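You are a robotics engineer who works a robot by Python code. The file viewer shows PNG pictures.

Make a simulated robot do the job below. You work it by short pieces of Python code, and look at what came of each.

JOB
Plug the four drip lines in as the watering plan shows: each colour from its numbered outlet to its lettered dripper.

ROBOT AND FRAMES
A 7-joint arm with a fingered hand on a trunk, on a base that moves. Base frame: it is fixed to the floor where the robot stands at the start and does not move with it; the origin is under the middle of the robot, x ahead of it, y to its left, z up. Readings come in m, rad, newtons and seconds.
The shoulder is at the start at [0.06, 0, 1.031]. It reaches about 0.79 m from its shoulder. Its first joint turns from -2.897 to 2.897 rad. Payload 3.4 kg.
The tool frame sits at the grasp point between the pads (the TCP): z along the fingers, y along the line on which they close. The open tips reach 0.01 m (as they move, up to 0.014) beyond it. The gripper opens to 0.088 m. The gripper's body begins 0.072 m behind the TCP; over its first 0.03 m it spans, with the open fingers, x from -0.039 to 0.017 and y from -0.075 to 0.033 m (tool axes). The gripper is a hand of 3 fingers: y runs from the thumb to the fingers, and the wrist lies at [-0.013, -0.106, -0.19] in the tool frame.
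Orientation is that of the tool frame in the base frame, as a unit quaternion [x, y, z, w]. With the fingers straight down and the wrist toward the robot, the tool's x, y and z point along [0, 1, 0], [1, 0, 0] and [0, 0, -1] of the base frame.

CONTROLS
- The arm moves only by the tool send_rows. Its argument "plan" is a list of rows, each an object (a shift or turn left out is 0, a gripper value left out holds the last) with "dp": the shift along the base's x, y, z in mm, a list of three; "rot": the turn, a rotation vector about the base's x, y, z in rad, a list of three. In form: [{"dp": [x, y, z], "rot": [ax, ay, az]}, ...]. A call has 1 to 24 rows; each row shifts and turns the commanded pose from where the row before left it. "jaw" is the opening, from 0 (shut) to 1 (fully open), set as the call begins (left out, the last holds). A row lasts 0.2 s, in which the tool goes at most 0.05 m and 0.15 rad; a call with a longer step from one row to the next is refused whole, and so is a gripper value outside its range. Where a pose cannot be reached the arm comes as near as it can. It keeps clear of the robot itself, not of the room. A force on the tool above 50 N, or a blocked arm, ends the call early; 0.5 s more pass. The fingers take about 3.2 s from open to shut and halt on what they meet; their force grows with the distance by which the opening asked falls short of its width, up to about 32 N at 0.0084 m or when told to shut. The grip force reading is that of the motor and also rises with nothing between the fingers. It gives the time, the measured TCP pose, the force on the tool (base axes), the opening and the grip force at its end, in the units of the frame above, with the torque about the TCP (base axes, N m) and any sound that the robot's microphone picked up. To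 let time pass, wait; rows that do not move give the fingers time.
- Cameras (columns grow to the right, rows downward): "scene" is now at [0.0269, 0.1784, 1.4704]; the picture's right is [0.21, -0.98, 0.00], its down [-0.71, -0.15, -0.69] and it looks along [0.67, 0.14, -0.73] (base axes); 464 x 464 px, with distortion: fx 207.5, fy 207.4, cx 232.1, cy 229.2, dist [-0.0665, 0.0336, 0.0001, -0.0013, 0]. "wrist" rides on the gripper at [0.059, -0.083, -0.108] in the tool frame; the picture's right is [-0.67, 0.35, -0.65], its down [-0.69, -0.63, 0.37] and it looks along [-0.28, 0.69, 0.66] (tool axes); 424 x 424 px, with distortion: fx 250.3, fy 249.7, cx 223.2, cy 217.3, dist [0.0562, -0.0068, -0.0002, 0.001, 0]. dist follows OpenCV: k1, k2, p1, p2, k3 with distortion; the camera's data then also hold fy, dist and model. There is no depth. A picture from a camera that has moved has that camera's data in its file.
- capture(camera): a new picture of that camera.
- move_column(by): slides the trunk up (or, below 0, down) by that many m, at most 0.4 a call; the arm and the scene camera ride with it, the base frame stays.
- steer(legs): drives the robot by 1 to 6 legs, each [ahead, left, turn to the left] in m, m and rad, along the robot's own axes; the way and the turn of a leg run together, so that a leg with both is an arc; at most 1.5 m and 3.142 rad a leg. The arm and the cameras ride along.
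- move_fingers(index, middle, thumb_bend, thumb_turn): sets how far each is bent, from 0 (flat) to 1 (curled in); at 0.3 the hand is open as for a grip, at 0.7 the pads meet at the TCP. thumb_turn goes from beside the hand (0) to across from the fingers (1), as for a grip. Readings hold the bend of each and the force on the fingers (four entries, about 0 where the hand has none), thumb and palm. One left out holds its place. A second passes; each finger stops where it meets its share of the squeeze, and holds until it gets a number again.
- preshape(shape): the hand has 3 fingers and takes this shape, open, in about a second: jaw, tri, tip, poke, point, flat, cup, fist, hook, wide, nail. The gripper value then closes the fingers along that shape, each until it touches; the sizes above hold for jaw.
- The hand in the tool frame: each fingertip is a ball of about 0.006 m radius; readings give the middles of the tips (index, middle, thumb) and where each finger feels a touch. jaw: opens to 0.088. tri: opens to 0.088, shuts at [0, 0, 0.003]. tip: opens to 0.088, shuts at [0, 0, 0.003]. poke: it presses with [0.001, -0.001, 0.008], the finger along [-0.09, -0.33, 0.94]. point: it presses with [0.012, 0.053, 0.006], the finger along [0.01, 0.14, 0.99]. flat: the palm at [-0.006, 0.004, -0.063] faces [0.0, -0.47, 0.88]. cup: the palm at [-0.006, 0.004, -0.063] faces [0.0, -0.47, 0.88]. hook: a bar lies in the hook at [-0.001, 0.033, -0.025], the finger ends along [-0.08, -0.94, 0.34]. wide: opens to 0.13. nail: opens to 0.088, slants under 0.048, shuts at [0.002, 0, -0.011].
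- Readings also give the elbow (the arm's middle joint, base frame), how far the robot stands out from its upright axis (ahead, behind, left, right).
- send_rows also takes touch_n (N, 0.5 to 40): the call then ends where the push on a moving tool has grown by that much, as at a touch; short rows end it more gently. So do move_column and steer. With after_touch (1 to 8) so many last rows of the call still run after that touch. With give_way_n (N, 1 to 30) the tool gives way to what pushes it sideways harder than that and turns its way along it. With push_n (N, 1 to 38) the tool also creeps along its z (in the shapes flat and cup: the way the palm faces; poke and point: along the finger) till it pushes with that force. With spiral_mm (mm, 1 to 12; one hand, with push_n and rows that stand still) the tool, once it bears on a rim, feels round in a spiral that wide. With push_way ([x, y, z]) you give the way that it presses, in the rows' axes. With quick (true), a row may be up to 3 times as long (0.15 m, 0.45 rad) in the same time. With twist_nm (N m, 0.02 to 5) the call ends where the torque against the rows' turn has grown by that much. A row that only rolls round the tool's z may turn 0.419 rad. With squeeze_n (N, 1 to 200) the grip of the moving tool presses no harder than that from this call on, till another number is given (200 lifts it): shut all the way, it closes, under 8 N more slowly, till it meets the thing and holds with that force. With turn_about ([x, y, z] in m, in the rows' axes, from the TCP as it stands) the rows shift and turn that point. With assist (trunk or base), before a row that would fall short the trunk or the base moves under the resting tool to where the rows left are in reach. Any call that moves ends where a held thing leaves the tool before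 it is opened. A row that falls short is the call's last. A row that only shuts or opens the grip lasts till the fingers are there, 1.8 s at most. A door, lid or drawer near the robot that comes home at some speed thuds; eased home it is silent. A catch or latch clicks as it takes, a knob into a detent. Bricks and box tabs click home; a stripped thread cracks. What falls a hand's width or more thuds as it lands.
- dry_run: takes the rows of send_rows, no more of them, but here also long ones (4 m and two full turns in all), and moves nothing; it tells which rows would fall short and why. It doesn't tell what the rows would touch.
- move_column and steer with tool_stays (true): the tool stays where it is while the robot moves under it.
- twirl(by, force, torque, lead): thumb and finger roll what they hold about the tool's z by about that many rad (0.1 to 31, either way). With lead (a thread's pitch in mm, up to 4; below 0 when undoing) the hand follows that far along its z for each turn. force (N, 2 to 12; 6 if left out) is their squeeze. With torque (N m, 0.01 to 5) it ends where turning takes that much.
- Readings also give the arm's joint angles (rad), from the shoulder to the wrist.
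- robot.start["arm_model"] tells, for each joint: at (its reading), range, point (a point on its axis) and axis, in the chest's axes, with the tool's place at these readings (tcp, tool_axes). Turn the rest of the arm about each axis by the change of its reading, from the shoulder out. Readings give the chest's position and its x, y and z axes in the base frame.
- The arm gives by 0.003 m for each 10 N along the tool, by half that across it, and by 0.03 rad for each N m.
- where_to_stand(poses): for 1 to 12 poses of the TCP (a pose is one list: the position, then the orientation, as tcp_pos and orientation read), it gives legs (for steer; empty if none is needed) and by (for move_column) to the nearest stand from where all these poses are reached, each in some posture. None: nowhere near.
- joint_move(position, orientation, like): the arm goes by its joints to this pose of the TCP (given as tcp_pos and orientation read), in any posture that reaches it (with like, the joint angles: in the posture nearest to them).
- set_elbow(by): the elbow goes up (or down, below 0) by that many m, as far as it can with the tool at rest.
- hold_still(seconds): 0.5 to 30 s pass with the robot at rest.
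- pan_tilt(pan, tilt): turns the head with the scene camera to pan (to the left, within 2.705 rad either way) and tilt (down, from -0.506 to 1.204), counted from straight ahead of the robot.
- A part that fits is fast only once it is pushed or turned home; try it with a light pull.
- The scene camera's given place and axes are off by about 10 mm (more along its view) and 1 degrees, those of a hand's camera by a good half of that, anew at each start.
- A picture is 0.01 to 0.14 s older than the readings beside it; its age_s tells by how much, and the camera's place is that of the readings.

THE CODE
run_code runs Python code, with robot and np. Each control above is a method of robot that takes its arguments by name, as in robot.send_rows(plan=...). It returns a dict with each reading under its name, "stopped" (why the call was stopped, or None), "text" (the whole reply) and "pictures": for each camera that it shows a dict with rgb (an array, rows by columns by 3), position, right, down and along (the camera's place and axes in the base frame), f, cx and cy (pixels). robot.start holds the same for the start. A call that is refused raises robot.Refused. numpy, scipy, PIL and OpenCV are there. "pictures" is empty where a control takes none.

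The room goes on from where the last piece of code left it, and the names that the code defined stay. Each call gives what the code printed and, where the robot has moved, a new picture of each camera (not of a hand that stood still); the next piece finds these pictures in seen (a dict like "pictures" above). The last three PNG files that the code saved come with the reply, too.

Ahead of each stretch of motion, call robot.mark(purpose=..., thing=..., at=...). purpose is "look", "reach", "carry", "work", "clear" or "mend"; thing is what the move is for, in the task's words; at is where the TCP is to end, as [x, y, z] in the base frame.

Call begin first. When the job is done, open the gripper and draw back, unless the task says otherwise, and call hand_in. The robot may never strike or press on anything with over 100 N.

Request:
begin()

```text
The code runs in /workdir/runs/start0.
time_s: 0.0
tcp_pos: [0.1085, 0.3903, 1.1527]
orientation: [0.707, 0.707, 0.0, 0.001]
contact_force: [-0.4, 0.4, 0.1]
wrist_torque: [0.0, 0.0, 0.02]
gripper_width: 0.0875
grasp_force: 0.0
shape: jaw
bend: [0.3, 0.3, 0.3, 0.97]
finger forces: [0.0, 0.1, 0.0, 0.0, 0.0, 0.1]
fingertips: [[0.0063, 0.0485, 0.0022], [-0.0085, 0.051, 0.0027], [-0.0002, -0.049, 0.0012]]
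joint angles: [-1.752, 0.15, -0.038, 1.34, -0.641, 1.721, 1.637]
elbow: [0.0471, 0.0706, 1.2836]
trunk travel left (down, up): [-0.504, 0.086]
robot x, y, heading: [-0.002, 0.0007, 0.001]
stands out: [0.245, 0.245, 0.467, 0.236]
chest position: [0.0002, 0.0016, 1.031]
chest axes: [[1.0, 0.0, 0.001], [0.0, 1.0, -0.0011], [-0.001, 0.0011, 1.0]]
head pan, tilt: [0.209, 0.815]
at 0 s; pictures: scene, wrist
```

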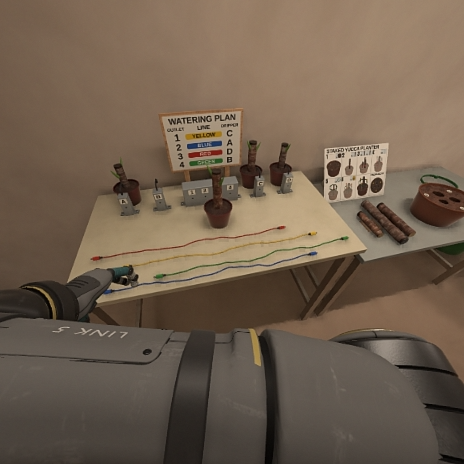

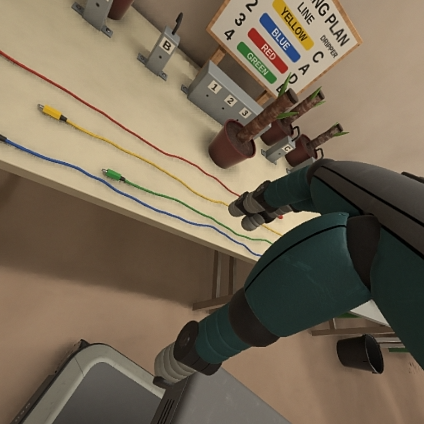

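```python
from PIL import Image
import cv2, json
print(robot.start.keys())
for k,v in robot.start.items():
    if k not in('pictures','text'): print(k,v)
for c,p in robot.start['pictures'].items():
    print(c,{k:v for k,v in p.items() if k!='rgb'})
def up(p,box=None,s=3,name='a.png'):
    a=p['rgb'] if isinstance(p,dict) else p
    im=Image.fromarray(np.asarray(a).astype(np.uint8))
    if box: im=im.crop(box)
    im=im.resize((int(im.width*s),int(im.height*s)),Image.BICUBIC); im.save(name)
P=robot.start['pictures']
up(P['scene'],(60,90,380,310),4,'a.png')
up(P['wrist'],(0,0,424,300),3,'b.png')
print([m for m in dir(robot) if not m.startswith('_')])
```

```text
dict_keys(['stopped', 'text', 'time_s', 'tcp_pos', 'orientation', 'contact_force', 'wrist_torque', 'gripper_width', 'grasp_force', 'shape', 'bend', 'finger forces', 'fingertips', 'joint angles', 'elbow', 'trunk travel left (down, up)', 'robot x, y, heading', 'stands out', 'chest position', 'chest axes', 'head pan, tilt', 'pictures', 'arm_model'])
stopped None
time_s 0.0
tcp_pos [0.1085, 0.3903, 1.1527]
orientation [0.707, 0.707, 0.0, 0.001]
contact_force [-0.4, 0.4, 0.1]
wrist_torque [0.0, 0.0, 0.02]
gripper_width 0.0875
grasp_force 0.0
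shape jaw
bend [0.3, 0.3, 0.3, 0.97]
finger forces [0.0, 0.1, 0.0, 0.0, 0.0, 0.1]
fingertips [[0.0063, 0.0485, 0.0022], [-0.0085, 0.051, 0.0027], [-0.0002, -0.049, 0.0012]]
joint angles [-1.752, 0.15, -0.038, 1.34, -0.641, 1.721, 1.637]
elbow [0.0471, 0.0706, 1.2836]
trunk travel left (down, up) [-0.504, 0.086]
robot x, y, heading [-0.002, 0.0007, 0.001]
stands out [0.245, 0.245, 0.467, 0.236]
chest position [0.0002, 0.0016, 1.031]
chest axes [[1.0, 0.0, 0.001], [0.0, 1.0, -0.0011], [-0.001, 0.0011, 1.0]]
head pan, tilt [0.209, 0.815]
arm_model {'at': [-1.75283, 0.15062, -0.0391, 1.34024, -0.64054, 1.72124, 1.63764], 'range': [[-2.86234, 2.86234], [-1.46608, 2.05949], [-2.56563, 2.56563], [0.03491, 2.56563], [-2.86234, 2.86234], [-2.00713, 2.00713], [-3.00197, 3.00197]], 'point': [[0.0608, -0.001, -0.1532], [0.061, -0.0012, 0.0003], [0.0589, 0.0103, 0.0775], [0.0494, 0.0705, 0.2527], [0.0354, 0.1657, 0.2949], [0.0052, 0.3741, 0.3121], [0.0473, 0.3742, 0.2561]], 'axis': [[-0.001, 0.0011, -1.0], [-0.9835, -0.1811, 0.0007], [-0.0262, 0.1464, 0.9889], [-0.9897, -0.143, -0.0051], [-0.1429, 0.9864, 0.0813], [-0.7975, -0.0661, -0.5998], [0.601, 0.0009, -0.7992]], 'slides': [False, False, False, False, False, False, False], 'tcp': [0.1109, 0.387, 0.1222], 'tool_axes': [[0.0, 1.0, 0.0012], [1.0, 0.0, -0.001], [-0.001, 0.0012, -1.0]]}
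scene {'position': array([0.0269, 0.1784, 1.4704]), 'right': array([ 0.2086, -0.978 ,  0.0013]), 'down': array([-0.7116, -0.1527, -0.6858]), 'along': array([ 0.6709,  0.1422, -0.7278]), 'f': 207.5, 'cx': 232.1, 'cy': 229.2, 'fy': 207.4, 'dist': array([-0.0665,  0.0336,  0.0001, -0.0013,  0.    ]), 'model': 'radial', 'age_s': 0.048}
wrist {'position': array([0.0258, 0.4459, 1.2598]), 'right': array([ 0.3478, -0.6696,  0.6562]), 'down': array([-0.6289, -0.6858, -0.3663]), 'along': array([ 0.6954, -0.2853, -0.6597]), 'f': 250.3, 'cx': 223.2, 'cy': 217.3, 'fy': 249.7, 'dist': array([ 0.0562, -0.0068, -0.0002,  0.001 ,  0.    ]), 'model': 'radial', 'age_s': 0.031}
['Refused', 'start']
at 0 s; pictures: a.png, b.png
```

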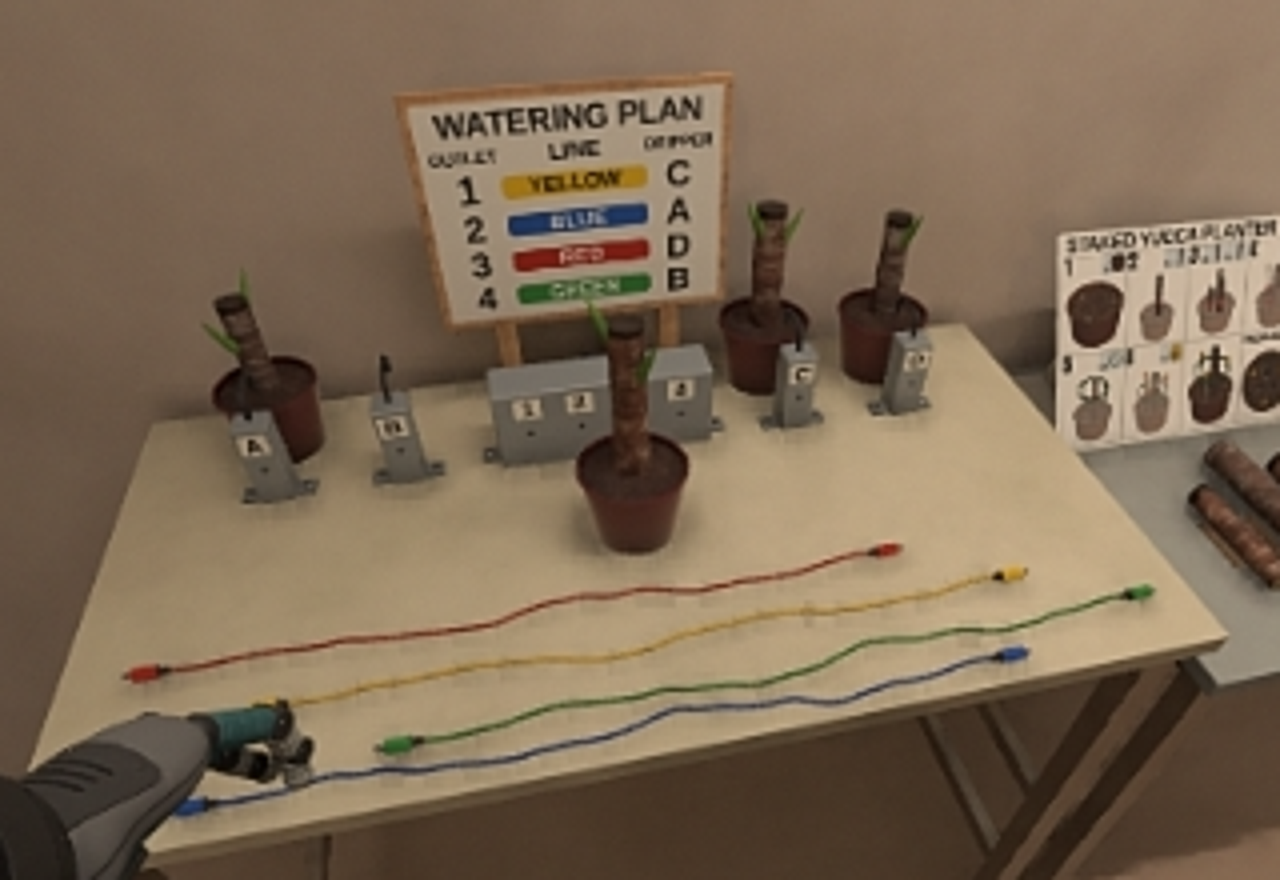

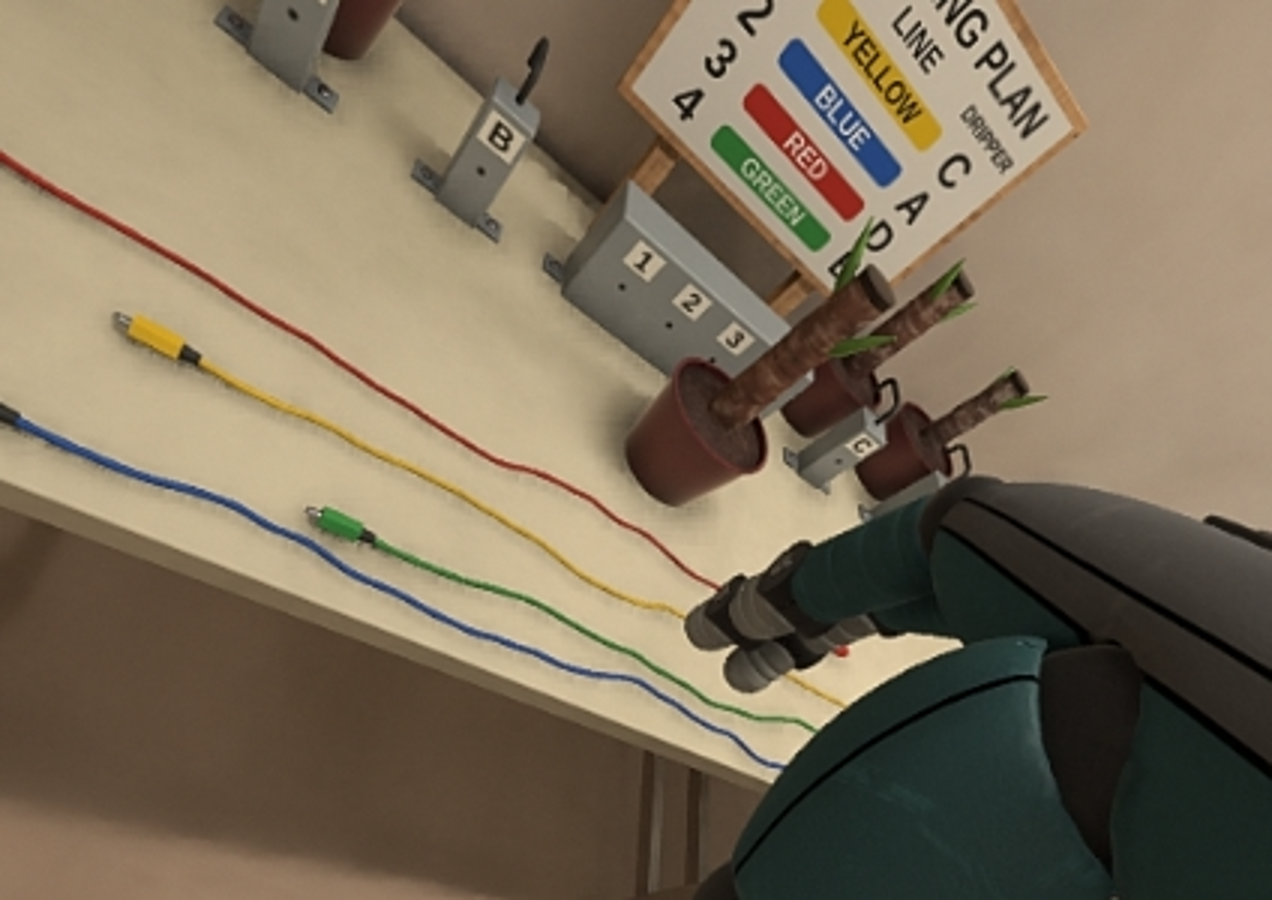

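```python
from scipy.spatial.transform import Rotation as Rot
from scipy.optimize import least_squares
np.set_printoptions(precision=4,suppress=True,linewidth=150)
def KK(p): return np.array([[p['f'],0,p['cx']],[0,p.get('fy',p['f']),p['cy']],[0,0,1.]])
def RR(p): return np.array([p['right'],p['down'],p['along']]).T
def ray(p,uv):
    x=cv2.undistortPoints(np.array([[uv]],float),KK(p),np.array(p['dist'],float))[0,0]
    d=RR(p)@np.array([x[0],x[1],1.]); return np.array(p['position'],float),d/np.linalg.norm(d)
def proj(p,X):
    X=np.atleast_2d(X); Xc=(X-p['position'])@RR(p)
    uv,_=cv2.projectPoints(Xc.astype(float),np.zeros(3),np.zeros(3),KK(p),np.array(p['dist'],float)); return uv[:,0]
def onz(p,uv,z):
    o,d=ray(p,uv); return o+d*(z-o[2])/d[2]
def tri(obs):
    A=np.zeros((3,3));b=np.zeros(3);rs=[ray(p,uv) for p,uv in obs]
    for o,d in rs:
        M=np.eye(3)-np.outer(d,d);A+=M;b+=M@o
    X=np.linalg.solve(A,b)
    return X,[round(float(np.linalg.norm(np.cross(X-o,d))),4) for o,d in rs]
S0,W0=P['scene'],P['wrist']
sa=lambda x,y:((x+.5)/4-.5+60,(y+.5)/4-.5+90)
wb=lambda x,y:((x+.5)/3-.5,(y+.5)/3-.5)
pts={'holeA':((264,470),(293,14)),'holeB':((398,452),(481,171)),'h1':((531,434),(622,287)),'h2':((583,427),(670,325)),'hC':((798,397),(841,460)),'green L':((397,745),(341,524)),'labB':((391,428),(502,136)),'lab1':((527,409),(645,263)),'signBL':((446,329),(620,90)),'signTR':((732,73),(1086,127)),'stemtop':((626,322),(877,287))}
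for k,(a,b) in pts.items(): print(k,*tri([(S0,sa(*a)),(W0,wb(*b))]))
up(S0,(100,130,310,240),6,'a.png')
up(W0,(0,80,150,200),8,'b.png')
up(W0,(120,0,330,180),6,'c.png')
```

```text
holeA [0.5956 0.7727 0.8887] [0.0005, 0.0005]
holeB [0.6512 0.6393 0.8911] [0.0004, 0.0004]
h1 [0.7148 0.5078 0.8885] [0.0007, 0.0007]
h2 [0.7394 0.4544 0.8887] [0.0011, 0.0011]
hC [0.8328 0.2208 0.8987] [0.0001, 0.0001]
green L [0.338  0.5046 0.8373] [0.0003, 0.0003]
labB [0.6521 0.6393 0.924 ] [0.0009, 0.0009]
lab1 [0.7153 0.5072 0.9216] [0.0004, 0.0004]
signBL [0.7765 0.6187 0.9715] [0.0007, 0.0007]
signTR [0.912  0.3246 1.2162] [0.0007, 0.0007]
stemtop [0.6495 0.3679 1.0847] [0.0003, 0.0003]
at 0 s; pictures: a.png, b.png, c.png
```

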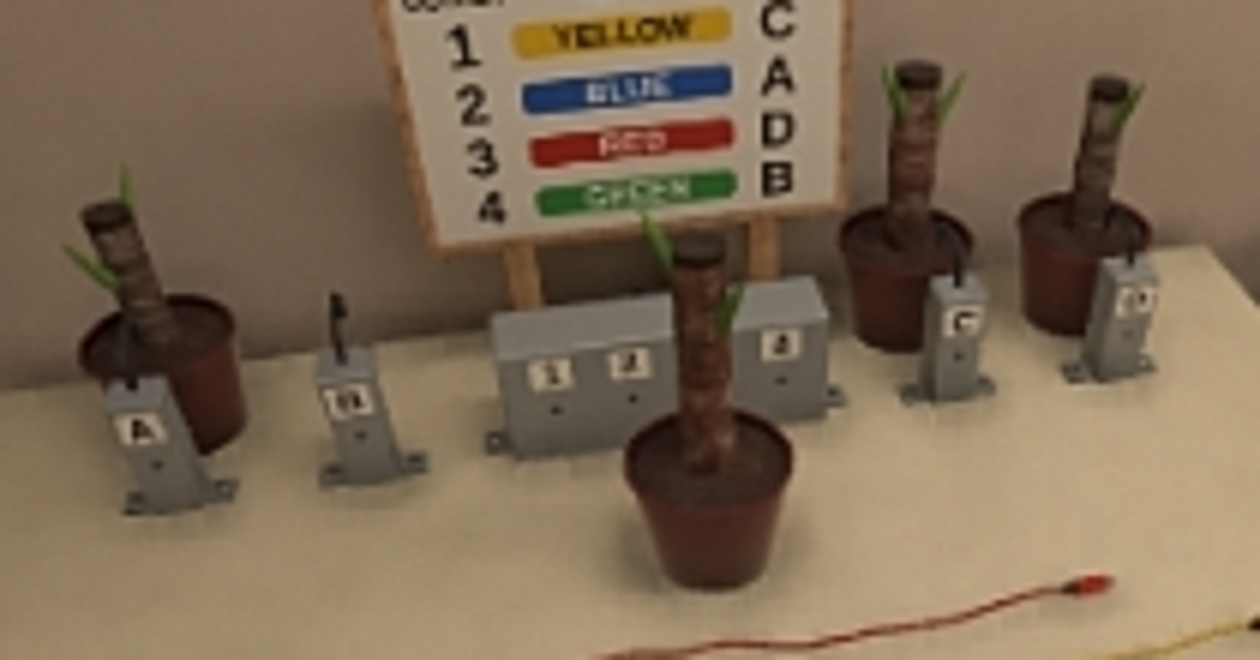

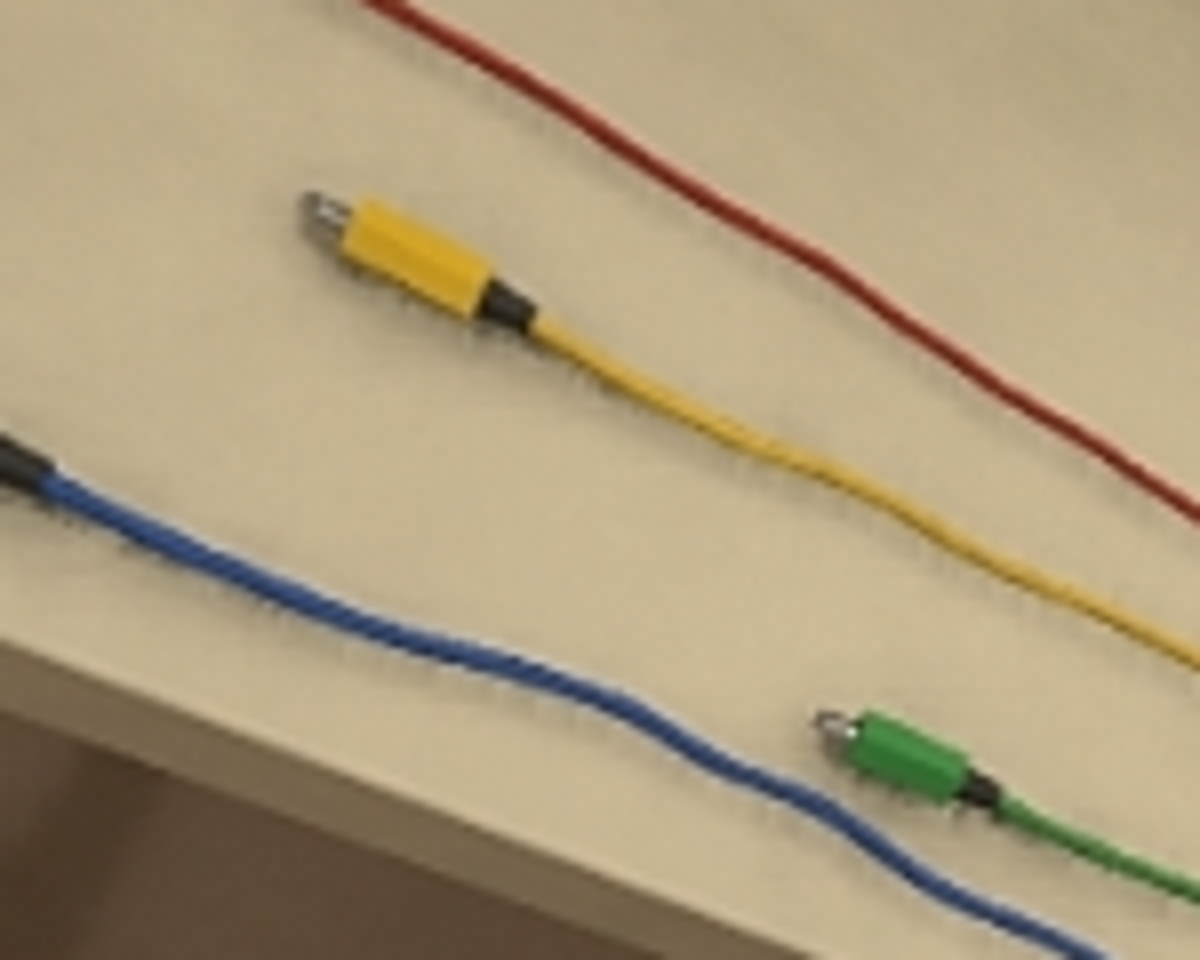

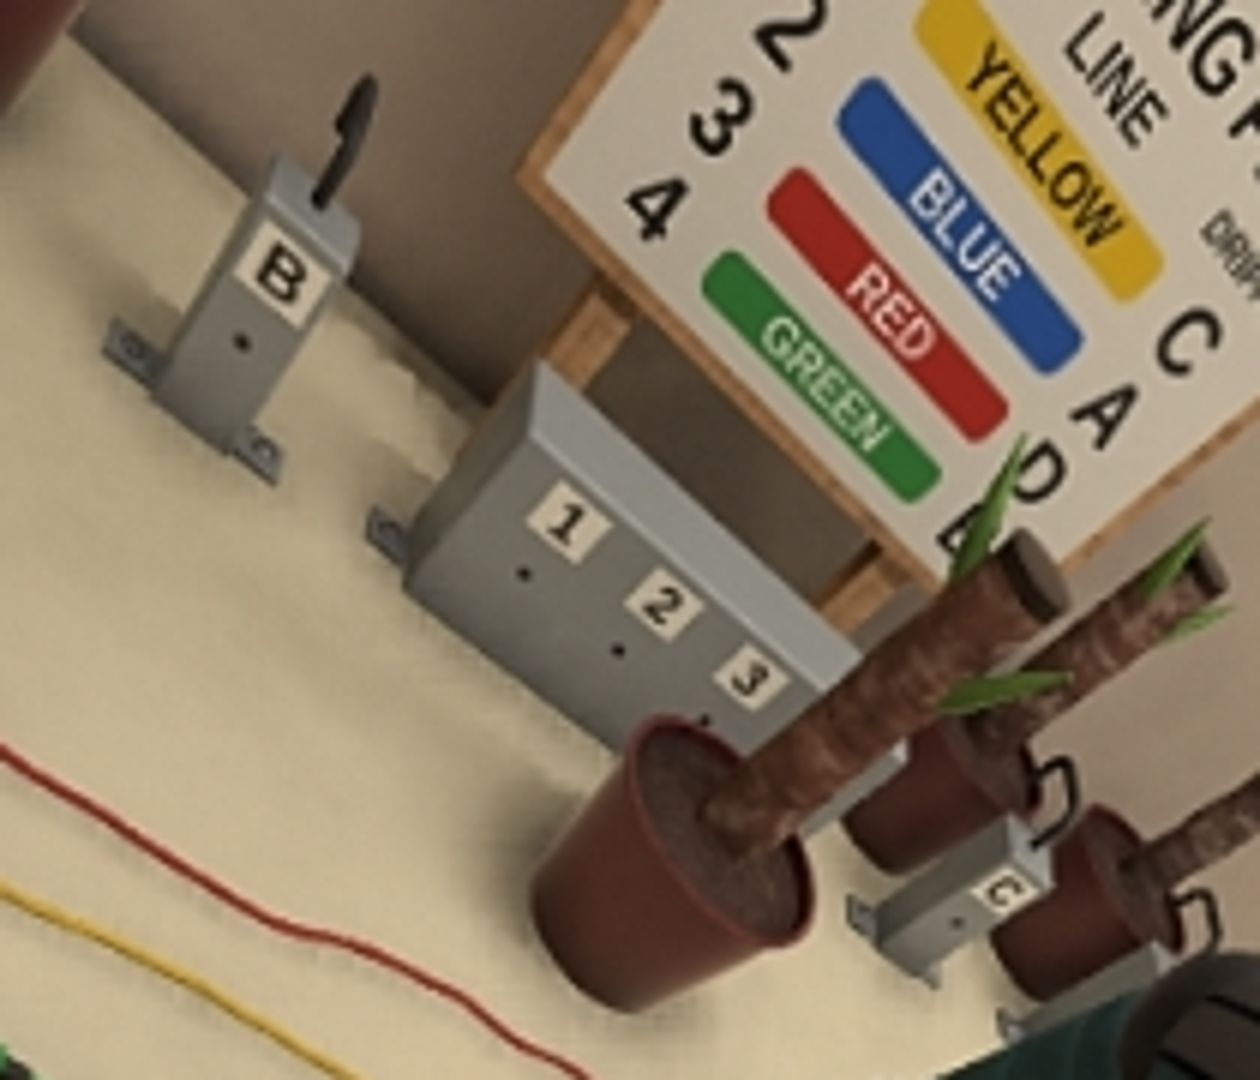

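```python
th=np.radians(23.3); U=np.array([np.cos(th),np.sin(th),0]); V=np.array([-np.sin(th),np.cos(th),0]); Z=np.array([0,0,1.])
T=lambda X:np.array([np.dot(X,U),np.dot(X,V),X[2]])
B=lambda u,v,z:u*U+v*V+z*Z
ZT=0.831
def topview(p,z,u0=0.3,u1=1.2,v0=-0.6,v1=0.8,res=0.001,name='a.png',grid=0.1):
    us=np.arange(u1,u0,-res);vs=np.arange(v1,v0,-res)
    uu,vv=np.meshgrid(us,vs,indexing='ij')
    X=uu.reshape(-1,1)*U+vv.reshape(-1,1)*V+z*Z
    Xc=(X-p['position'])@RR(p); x=Xc[:,0]/Xc[:,2]; y=Xc[:,1]/Xc[:,2]; k1,k2,p1,p2,k3=p['dist']; r2=x*x+y*y
    f=1+k1*r2+k2*r2*r2
    mx=(x*f+2*p1*x*y+p2*(r2+2*x*x))*p['f']+p['cx']; my=(y*f+p1*(r2+2*y*y)+2*p2*x*y)*p['fy']+p['cy']
    bad=(Xc[:,2]<0.01)|(r2>3); mx[bad]=-9
    im=cv2.remap(np.asarray(p['rgb']).astype(np.uint8),mx.reshape(uu.shape).astype(np.float32),my.reshape(uu.shape).astype(np.float32),cv2.INTER_CUBIC)
    for u in np.arange(np.ceil(u0/grid)*grid,u1,grid):
        r=int((u1-u)/res); cv2.line(im,(0,r),(im.shape[1],r),(255,255,255),1); cv2.putText(im,'%.2f'%u,(2,r-2),0,0.45,(0,255,255),1)
    for v in np.arange(np.ceil(v0/grid)*grid,v1,grid):
        c=int((v1-v)/res); cv2.line(im,(c,0),(c,im.shape[0]),(255,255,255),1); cv2.putText(im,'%.2f'%v,(c+2,12),0,0.45,(0,255,255),1)
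    Image.fromarray(im).save(name)
topview(S0,ZT)
topview(W0,ZT,name='b.png')
for k,(a,b) in pts.items(): print(k,T(tri([(S0,sa(*a)),(W0,wb(*b))])[0]))
```

```text
holeA [0.8527 0.4741 0.8887]
holeB [0.8509 0.3296 0.8911]
h1 [0.8574 0.1836 0.8885]
h2 [0.8589 0.1249 0.8887]
hC [ 0.8522 -0.1266  0.8987]
green L [0.51   0.3297 0.8373]
labB [0.8518 0.3293 0.924 ]
lab1 [0.8576 0.1829 0.9216]
signBL [0.9579 0.2611 0.9715]
signTR [ 0.966  -0.0626  1.2162]
stemtop [0.7421 0.081  1.0847]
at 0 s; pictures: a.png, b.png
```

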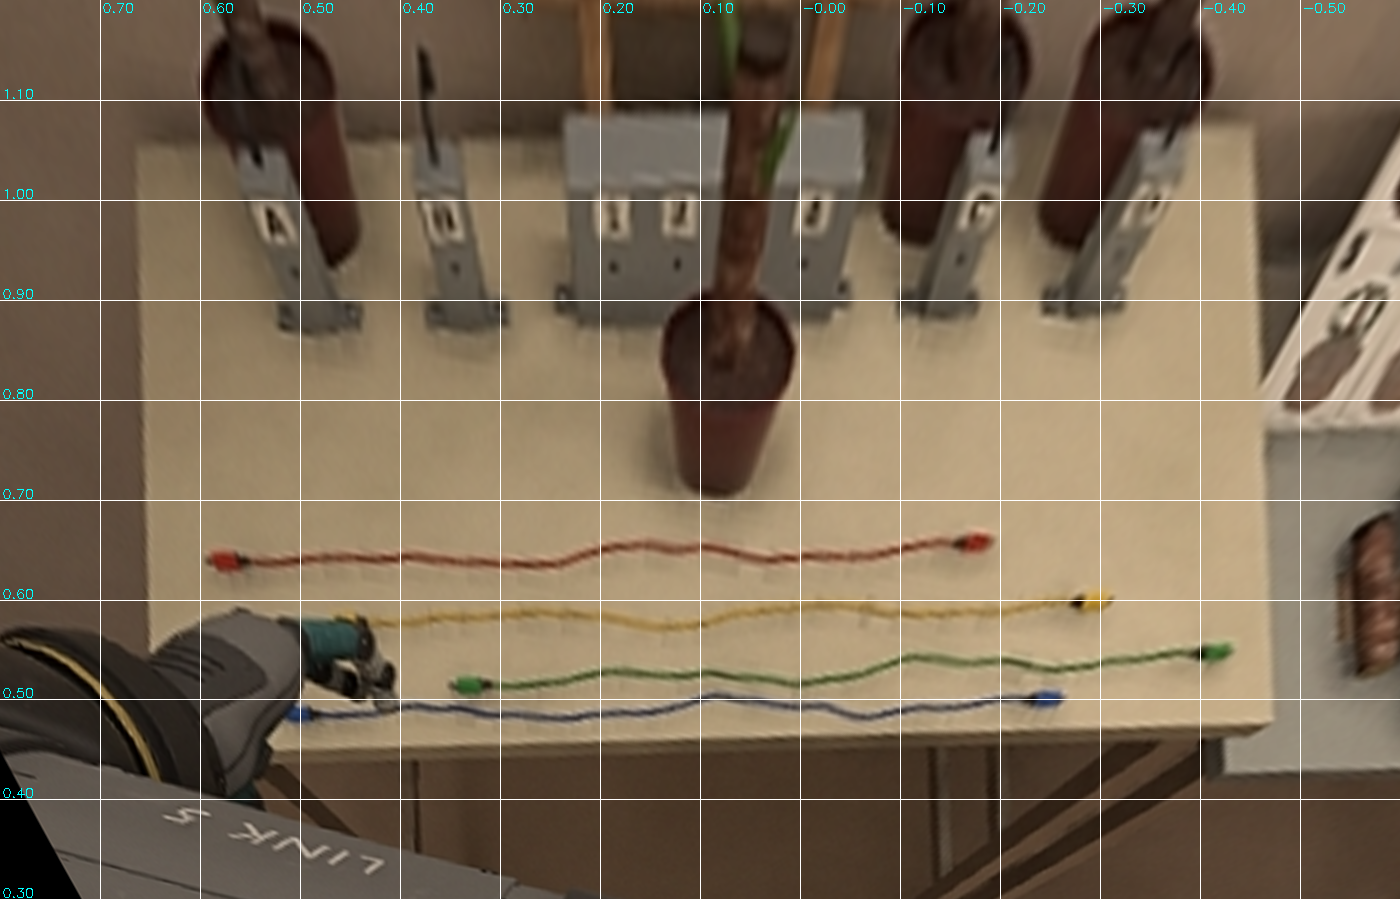

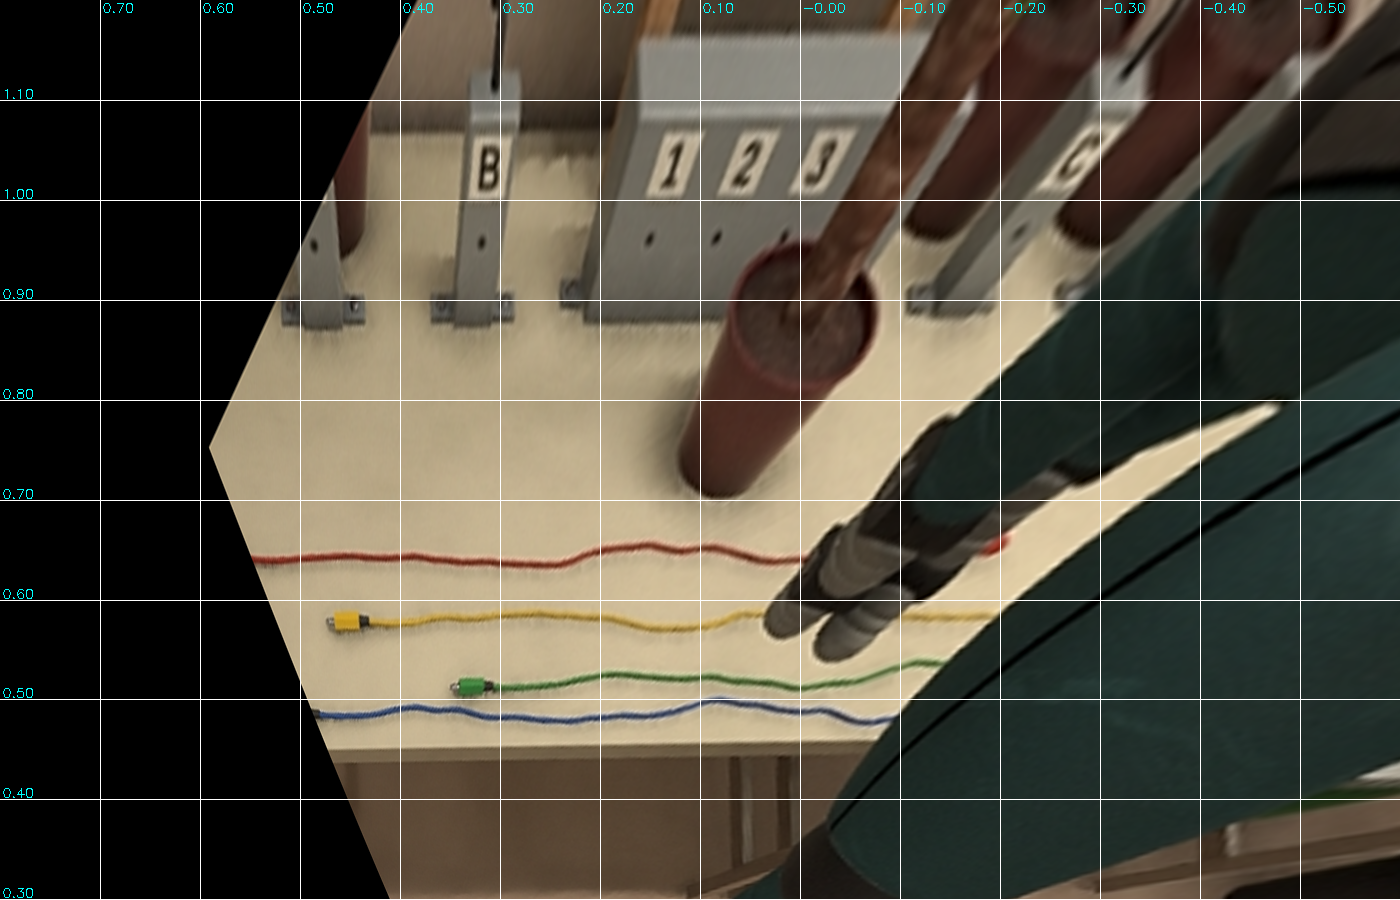

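```python
def ori(yaw,roll=0,pitch=0):
    # yaw: direction of tool x in the table frame (deg, 0 = +U); roll about that direction; pitch about tool y
    x=np.cos(np.radians(yaw))*U+np.sin(np.radians(yaw))*V; z=-Z; y=np.cross(z,x)
    R=np.array([x,y,z]).T
    return Rot.from_rotvec(x*np.radians(roll))*Rot.from_matrix(R)*Rot.from_rotvec([0,np.radians(pitch),0])
def pose(u,v,z,*a): return list(B(u,v,z))+list(ori(*a).as_quat())
print(T(ori(0,30).apply([-0.013,-0.106,-0.19])),T(ori(0,0,20).apply([-0.013,-0.106,-0.19])))
for nm,ps in {'3':[pose(.852,.065,.885,0,55)],'far':[pose(.95,.065,.885,0,30)],'far2':[pose(1.0,.33,.95,0,30)],'D+redR':[pose(.852,-.285,.885,0,0),pose(.655,-.175,.84,-90)],'redL+3':[pose(.64,.575,.84,90),pose(.852,.065,.885,0,55)],'yL+1':[pose(.58,.455,.84,90),pose(.852,.185,.885,0,0)]}.items():
    try:
        r=robot.where_to_stand(poses=ps); print(nm,r['text'])
    except robot.Refused as e: print(nm,e)
up(W0,(0,250,424,424),3,'a.png')
up(S0,(60,230,464,380),3,'b.png')
```

```text
[-0.013  -0.0032  0.2175] [-0.0772  0.106   0.1741]
3 legs: [[0.375, 0.15, 0.0]]
by: -0.2
far legs: [[0.45, 0.15, 0.0], [0.0, 0.0, 0.524]]
by: -0.2
far2 legs: None
by: None
D+redR legs: [[0.375, 0.15, 0.0]]
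by: -0.2
redL+3 legs: [[0.375, 0.375, 0.0], [0.0, 0.0, 0.524]]
by: -0.2
yL+1 legs: [[0.225, 0.45, 0.0]]
by: -0.2
at 0 s; pictures: scene, wrist, a.png, b.png
```

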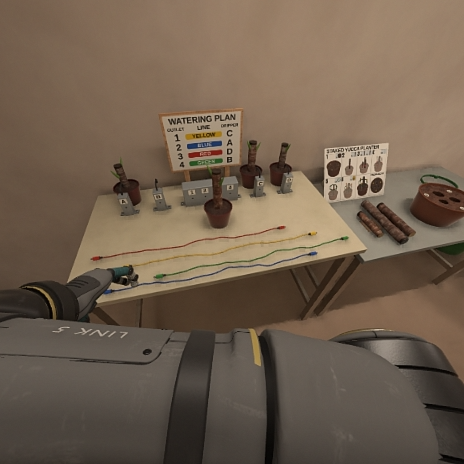

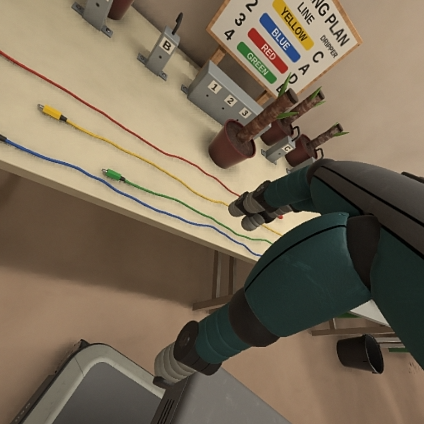

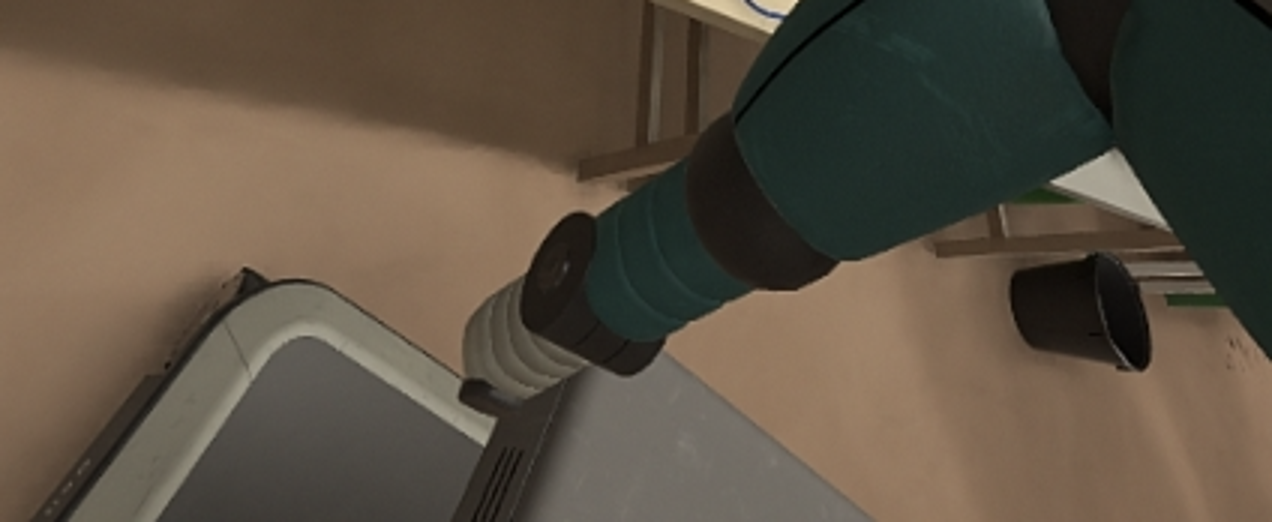

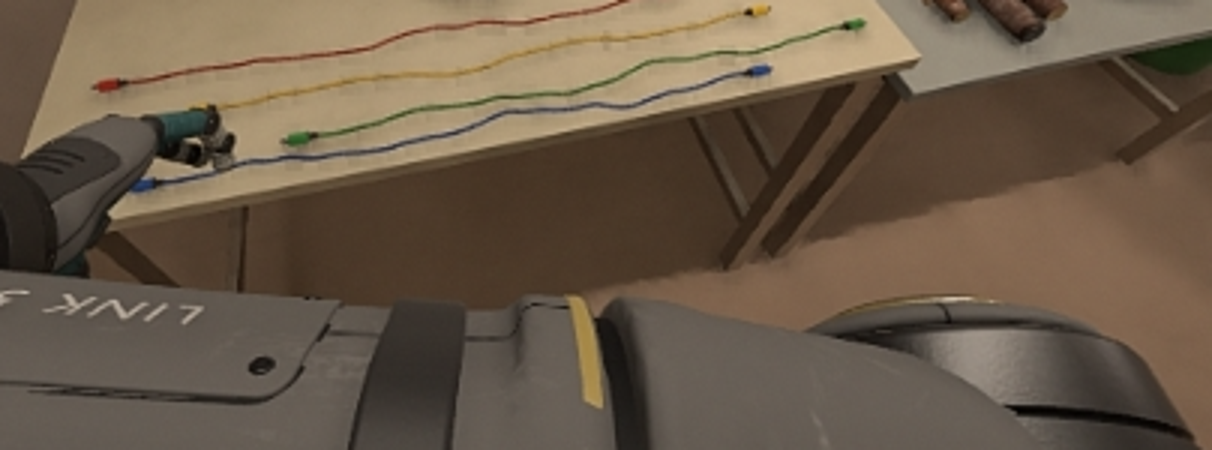

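```python
th=np.radians(24.5); U=np.array([np.cos(th),np.sin(th),0]); V=np.array([-np.sin(th),np.cos(th),0])
AM=robot.start['arm_model']; q0=np.array(AM['at']); PT=np.array(AM['point']); AX=np.array(AM['axis']); AX/=np.linalg.norm(AX,axis=1)[:,None]; RG=np.array(AM['range'])
TA=np.array(AM['tool_axes']).T
def rodr(a,t):
    K=np.array([[0,-a[2],a[1]],[a[2],0,-a[0]],[-a[1],a[0],0]]); return np.eye(3)+np.sin(t)*K+(1-np.cos(t))*K@K
def fk(q):
    R=np.eye(3);t=np.zeros(3);pts=[]
    for i in range(7):
        pts.append(R@PT[i]+t); Ri=rodr(AX[i],q[i]-q0[i]); t=t+R@(PT[i]-Ri@PT[i]); R=R@Ri
    return R@np.array(AM['tcp'])+t,R@TA,np.array(pts)
def ik(p,R,qi,w=0.003):
    def f(q):
        a,b,_=fk(q); return np.r_[(a-p),0.2*Rot.from_matrix(b@R.T).as_rotvec(),w*q[2],0.0003*(q-qi)]
    s=least_squares(f,np.clip(qi,RG[:,0]+1e-3,RG[:,1]-1e-3),bounds=(RG[:,0],RG[:,1]),max_nfev=80); return s.x,np.linalg.norm(s.fun[:6])
RT=np.array([U,V,Z]).T
def test(nm,stand,uvz,*a):
    c=np.array(stand); R=RT.T@ori(*a).as_matrix(); p=np.array(uvz)-c
    w=p+R@[-.013,-.106,-.19]; az=np.arctan2(w[1],w[0]-.06)
    q,e=ik(p,R,np.array([-az,.7,0,1.2,0,1.3,np.clip(1.57+az-np.radians(a[0]),-2.9,2.9)]))
    pts=fk(q)[2]+c
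    print(nm,stand,'err %.4f'%e,'q',q.round(2),'elb',pts[3].round(3),'wr',pts[5].round(3),'d %.3f'%np.linalg.norm(pts[5]-pts[1]))
for q4 in (0.035,0.2,0.4,0.8,1.5,2.565):
    q=q0.copy();q[3]=q4;p=fk(q)[2];print(q4,np.linalg.norm(p[5]-p[1]))
for nm,uv in dict(rL=(142,673),rR=(886,550),yR=(1013,574),gL=(397,745),gR=(1139,593),bL=(192,806),bR=(1015,654),e1=(150,852),e2=(700,742),e3=(1226,637)).items(): print(nm,T(onz(S0,sa(*uv),0.838)))
for zs in (1.03,1.1):
  for vs in (-0.05,-0.12):
    st=(0.235,vs,zs)
    test('rR',st,(.652,-.19,.84),-90); test('D',st,(.86,-.30,.885),0); test('3',st,(.86,.048,.885),0,55); test('rL',st,(.65,.40,.84),90); test('yR',st,(.595,-.305,.84),-90); test('C',st,(.86,-.15,.885),0); test('gR',st,(.54,-.425,.84),-90)
```

```text
0.035 0.5721199998401106
0.2 0.5750216282455217
0.4 0.5733343026494097
0.8 0.5529804565153628
1.5 0.4657987611196155
2.565 0.23311403294377228
rL [0.6458 0.5586 0.838 ]
rR [ 0.6473 -0.1842  0.838 ]
yR [ 0.5861 -0.3017  0.838 ]
gL [0.5167 0.3189 0.838 ]
gR [ 0.5334 -0.4182  0.838 ]
bL [0.4927 0.4864 0.838 ]
bR [ 0.4909 -0.2544  0.838 ]
e1 [0.4575 0.5126 0.838 ]
e2 [0.4641 0.0606 0.838 ]
e3 [ 0.4629 -0.4711  0.838 ]
rR (0.235, -0.05, 1.03) err 0.0000 q [ 0.27  0.79 -0.    1.42 -0.16  1.56  2.93] elb [ 0.498 -0.106  1.188] wr [ 0.758 -0.177  1.03 ] d 0.479
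D (0.235, -0.05, 1.03) err 0.0000 q [ 0.25  1.24 -0.01  0.47 -0.64  1.31  1.45] elb [ 0.545 -0.116  1.083] wr [ 0.847 -0.194  1.075] d 0.571
3 (0.235, -0.05, 1.03) err 0.0000 q [-0.01  1.05  0.    0.79  0.32  1.31  1.49] elb [ 0.539 -0.05   1.13 ] wr [ 0.847 -0.047  1.081] d 0.554
rL (0.235, -0.05, 1.03) err 0.0000 q [-1.06  0.89 -0.01  1.25 -0.79  0.82  1.56] elb [0.406 0.144 1.168] wr [0.544 0.387 1.03 ] d 0.504
yR (0.235, -0.05, 1.03) err 0.0000 q [ 0.54  0.77 -0.    1.47 -0.31  1.49  2.72] elb [ 0.472 -0.156  1.194] wr [ 0.701 -0.292  1.03 ] d 0.471
C (0.235, -0.05, 1.03) err 0.0000 q [-0.02  1.06 -0.01  0.8  -0.66  1.35  1.75] elb [ 0.539 -0.048  1.128] wr [ 0.847 -0.044  1.075] d 0.553
gR (0.235, -0.05, 1.03) err 0.0000 q [ 0.8   0.88 -0.    1.26 -0.45  1.49  2.49] elb [ 0.451 -0.211  1.169] wr [ 0.646 -0.412  1.03 ] d 0.503
rR (0.235, -0.12, 1.03) err 0.0000 q [ 0.04  0.75 -0.11  1.5  -0.01  1.53  3.  ] elb [ 0.498 -0.134  1.198] wr [ 0.758 -0.177  1.03 ] d 0.465
D (0.235, -0.12, 1.03) err 0.0000 q [ 0.13  1.09 -0.01  0.73 -0.67  1.29  1.62] elb [ 0.541 -0.153  1.12 ] wr [ 0.847 -0.194  1.075] d 0.558
3 (0.235, -0.12, 1.03) err 0.0000 q [-0.13  1.09  0.    0.72  0.32  1.3   1.62] elb [ 0.54  -0.089  1.121] wr [ 0.847 -0.047  1.081] d 0.559
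rL (0.235, -0.12, 1.03) err 0.0000 q [-1.12  1.24 -0.01  0.6  -0.65  1.08  1.37] elb [0.409 0.11  1.081] wr [0.544 0.387 1.03 ] d 0.566
yR (0.235, -0.12, 1.03) err 0.0000 q [ 0.4   0.66 -0.    1.65 -0.24  1.44  2.85] elb [ 0.469 -0.194  1.214] wr [ 0.701 -0.292  1.03 ] d 0.440
C (0.235, -0.12, 1.03) err 0.0000 q [-0.14  1.1  -0.01  0.72 -0.64  1.45  1.83] elb [ 0.541 -0.087  1.119] wr [ 0.847 -0.044  1.075] d 0.559
gR (0.235, -0.12, 1.03) err 0.0000 q [ 0.69  0.71 -0.    1.56 -0.4   1.41  2.62] elb [ 0.447 -0.247  1.205] wr [ 0.646 -0.412  1.03 ] d 0.455
rR (0.235, -0.05, 1.1) err 0.0000 q [ 0.27  0.96 -0.    1.39 -0.16  1.43  2.95] elb [ 0.52  -0.112  1.222] wr [ 0.758 -0.177  1.03 ] d 0.484
D (0.235, -0.05, 1.1) err 0.0000 q [ 0.25  1.34 -0.01  0.5  -0.67  1.2   1.54] elb [ 0.549 -0.117  1.126] wr [ 0.847 -0.194  1.075] d 0.570
3 (0.235, -0.05, 1.1) err 0.0000 q [-0.01  1.16  0.    0.82  0.34  1.18  1.45] elb [ 0.549 -0.05   1.172] wr [ 0.847 -0.047  1.081] d 0.552
rL (0.235, -0.05, 1.1) err 0.0000 q [-1.06  1.05 -0.01  1.21 -0.88  0.74  1.69] elb [0.415 0.16  1.201] wr [0.544 0.387 1.03 ] d 0.509
yR (0.235, -0.05, 1.1) err 0.0000 q [ 0.53  0.93 -0.    1.43 -0.32  1.36  2.77] elb [ 0.493 -0.168  1.228] wr [ 0.701 -0.292  1.03 ] d 0.477
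C (0.235, -0.05, 1.1) err 0.0000 q [-0.02  1.17 -0.01  0.81 -0.68  1.25  1.84] elb [ 0.549 -0.048  1.169] wr [ 0.847 -0.044  1.075] d 0.552
gR (0.235, -0.05, 1.1) err 0.0000 q [ 0.8   1.04 -0.    1.22 -0.45  1.38  2.54] elb [ 0.465 -0.225  1.202] wr [ 0.646 -0.412  1.03 ] d 0.508
rR (0.235, -0.12, 1.1) err 0.0000 q [ 0.04  0.92 -0.11  1.47  0.01  1.4   3.  ] elb [ 0.523 -0.134  1.231] wr [ 0.758 -0.177  1.03 ] d 0.471
D (0.235, -0.12, 1.1) err 0.0000 q [ 0.13  1.21 -0.01  0.75 -0.69  1.19  1.71] elb [ 0.549 -0.154  1.16 ] wr [ 0.847 -0.194  1.075] d 0.557
3 (0.235, -0.12, 1.1) err 0.0000 q [-0.13  1.2   0.    0.75  0.33  1.17  1.58] elb [ 0.549 -0.087  1.163] wr [ 0.847 -0.047  1.081] d 0.557
rL (0.235, -0.12, 1.1) err 0.0000 q [-1.12  1.42 -0.01  0.5  -0.68  1.02  1.43] elb [0.411 0.115 1.105] wr [0.544 0.387 1.03 ] d 0.570
yR (0.235, -0.12, 1.1) err 0.0000 q [ 0.4   0.84 -0.    1.62 -0.24  1.3   2.88] elb [ 0.496 -0.205  1.249] wr [ 0.701 -0.292  1.03 ] d 0.445
C (0.235, -0.12, 1.1) err 0.0000 q [-0.14  1.21 -0.01  0.74 -0.65  1.35  1.91] elb [ 0.549 -0.085  1.159] wr [ 0.847 -0.044  1.075] d 0.557
gR (0.235, -0.12, 1.1) err 0.0000 q [ 0.69  0.88 -0.    1.53 -0.41  1.28  2.68] elb [ 0.468 -0.263  1.239] wr [ 0.646 -0.412  1.03 ] d 0.461
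at 0 s; pictures: none, as the robot has not moved
```

```python
from scipy.interpolate import PchipInterpolator, CubicSpline
from scipy.spatial.transform import Slerp
LAST=dict(robot.start); LOG=[]
def note(r,pr=True):
    global LAST
    LAST=r
    if pr: show(r)
    return r
def angs(q):
    R=RT.T@Rot.from_quat(q).as_matrix(); x=R[:,0]; return np.degrees([np.arctan2(x[1],x[0]),np.arctan2(-R[2,1],-R[2,2]),np.arcsin(x[2])]).round(1)
def show(r):
    print('t',r['time_s'],'stop',r['stopped'],'| tcp uvz',T(np.array(r['tcp_pos'])),'yaw,roll,pitch',angs(r['orientation']),'F',T(np.array(r['contact_force'])).round(1),'w',r['gripper_width'],'g',r['grasp_force'],'ff',r['finger forces'])
    b=r['robot x, y, heading']; print('   q',r['joint angles'],'elb',T(np.array(r['elbow'])).round(3),'base',T(np.array([b[0],b[1],0]))[:2],round(np.degrees(b[2]-th),1),'chest z',r['chest position'][2])
def cur(): return np.array(LAST['tcp_pos']),Rot.from_quat(LAST['orientation'])
def mkrows(wps,step=0.04,astep=0.135,start=None):
    p0,R0=start or cur(); ps=np.array([p0]+[w[0] for w in wps]); Rs=[R0]
    for w in wps: Rs.append(w[1] if w[1] is not None else Rs[-1])
    c=[max(np.linalg.norm(ps[i+1]-ps[i])/step,(Rs[i+1]*Rs[i].inv()).magnitude()/astep,0.05) for i in range(len(wps))]
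    s=np.r_[0,np.cumsum(c)]; fp=PchipInterpolator(s,ps@RT); fr=Slerp(s,Rot.concatenate(Rs))
    ss=np.linspace(0,s[-1],600); pp=fp(ss); rr=fr(ss)
    d=np.maximum(np.linalg.norm(np.diff(pp,axis=0),axis=1)/step,(rr[1:]*rr[:-1].inv()).magnitude()/astep)+1e-9; L=np.r_[0,np.cumsum(d)]
    n=max(1,int(np.ceil(L[-1]+(1.0 if L[-1]>1 else 0)))); w=np.ones(n)
    if n>2: w[0]=w[-1]=0.5
    t=np.clip(np.interp(np.r_[0,np.cumsum(w)]/w.sum()*L[-1],L,ss),0,s[-1]); pp=fp(t)@RT.T; rr=fr(t)
    return [{'dp':[float(x) for x in (pp[i+1]-pp[i])*1000],'rot':[float(x) for x in (rr[i+1]*rr[i].inv()).as_rotvec()]} for i in range(n)]
def go(wps,step=0.04,astep=0.135,dry=False,pad=0,**kw):
    rows=mkrows(wps,step,astep)+[{'dp':[0,0,0]}]*pad
    if dry:
        k=1
        while len(rows)>24: k*=1.3; rows=mkrows(wps,step*k,astep*k)
        r=robot.dry_run(plan=rows); print(len(rows),r['text']); return r
    for i in range(0,len(rows),24):
        r=robot.send_rows(plan=rows[i:i+24],**kw)
        if r['stopped']: break
    for l in r['text'].split('\n'):
        if l.split(':')[0] not in robot.start: print('  >>',l)
    return note(r)
def snap(tag,cams=('scene','wrist')):
    out=[]
    for c in cams:
        r=robot.capture(camera=c); p=dict(r['pictures'][c]); p['tag']=tag; p['cam']=c; p['read']={k:v for k,v in LAST.items() if k not in('pictures','text')}; p['read'].update({k:v for k,v in r.items() if k not in('pictures','text')}); LOG.append(p); out.append(p)
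    print('log',tag,[len(LOG)-len(cams)+i for i in range(len(cams))])
    return out
for c,p in (('scene',S0),('wrist',W0)):
    p=dict(p);p['tag']='start';p['cam']=c;p['read']={k:v for k,v in robot.start.items() if k not in('pictures','text')};LOG.append(p)
def mark(purpose,thing,at): robot.mark(purpose=purpose,thing=thing,at=[float(x) for x in at])
p0,R0=cur(); wps=[]
for f in np.linspace(0,1,9)[1:]:
    a=np.radians(83-100*f); rr=0.393-0.04*f
    wps.append((np.array([0.06+rr*np.cos(a),rr*np.sin(a),1.153-0.13*f]),Rot.from_rotvec([0,0,-np.radians(170)*f])*R0))
r=go(wps,dry=True)
```

```text
23 every row is in reach
fingertips at the last pose, as now bent (base frame): [[0.351, -0.119, 1.021], [0.348, -0.105, 1.02], [0.448, -0.097, 1.022]]
at 0 s; pictures: scene, wrist
```

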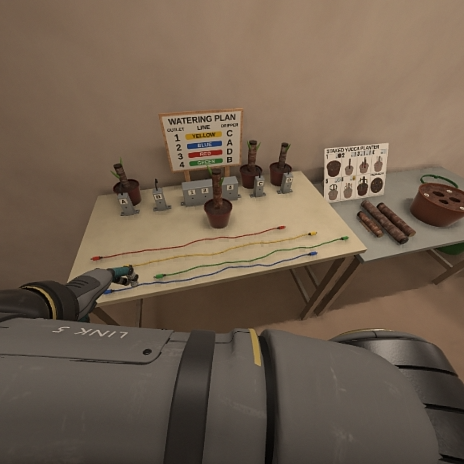

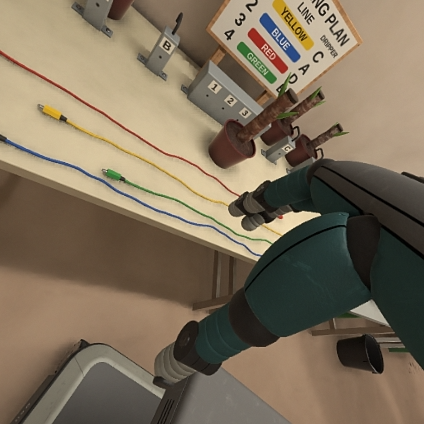

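```python
mark('reach','red line, right plug',B(.647,-.184,.84))
r=go(wps,jaw=0.45)
s,w=snap('swung')
print(r['fingertips'])
up(s,None,2.5,'a.png');up(w,None,2.5,'b.png')
```

```text
>> joints allow a turn about the tool's z of: [0.524, -5.934]
t 5.2 stop None | tcp uvz [ 0.318  -0.2625  1.0195] yaw,roll,pitch [-104.4   -0.2   -0.3] F [-0.2  0.5  0.8] w 0.0392 g 0.1 ff [0.0, 0.0, 0.0, 0.1, 0.0, 0.0]
   q [-0.45, 0.571, -0.89, 1.403, 0.065, 1.906, 2.491] elb [ 0.215 -0.047  1.239] base [-0.0015  0.0015] -24.4 chest z 1.0316
log swung [2, 3]
[[0.005, 0.0247, 0.0032], [-0.0089, 0.026, 0.0025], [0.0002, -0.0264, 0.0034]]
at 5 s; pictures: scene, wrist, a.png, b.png
```

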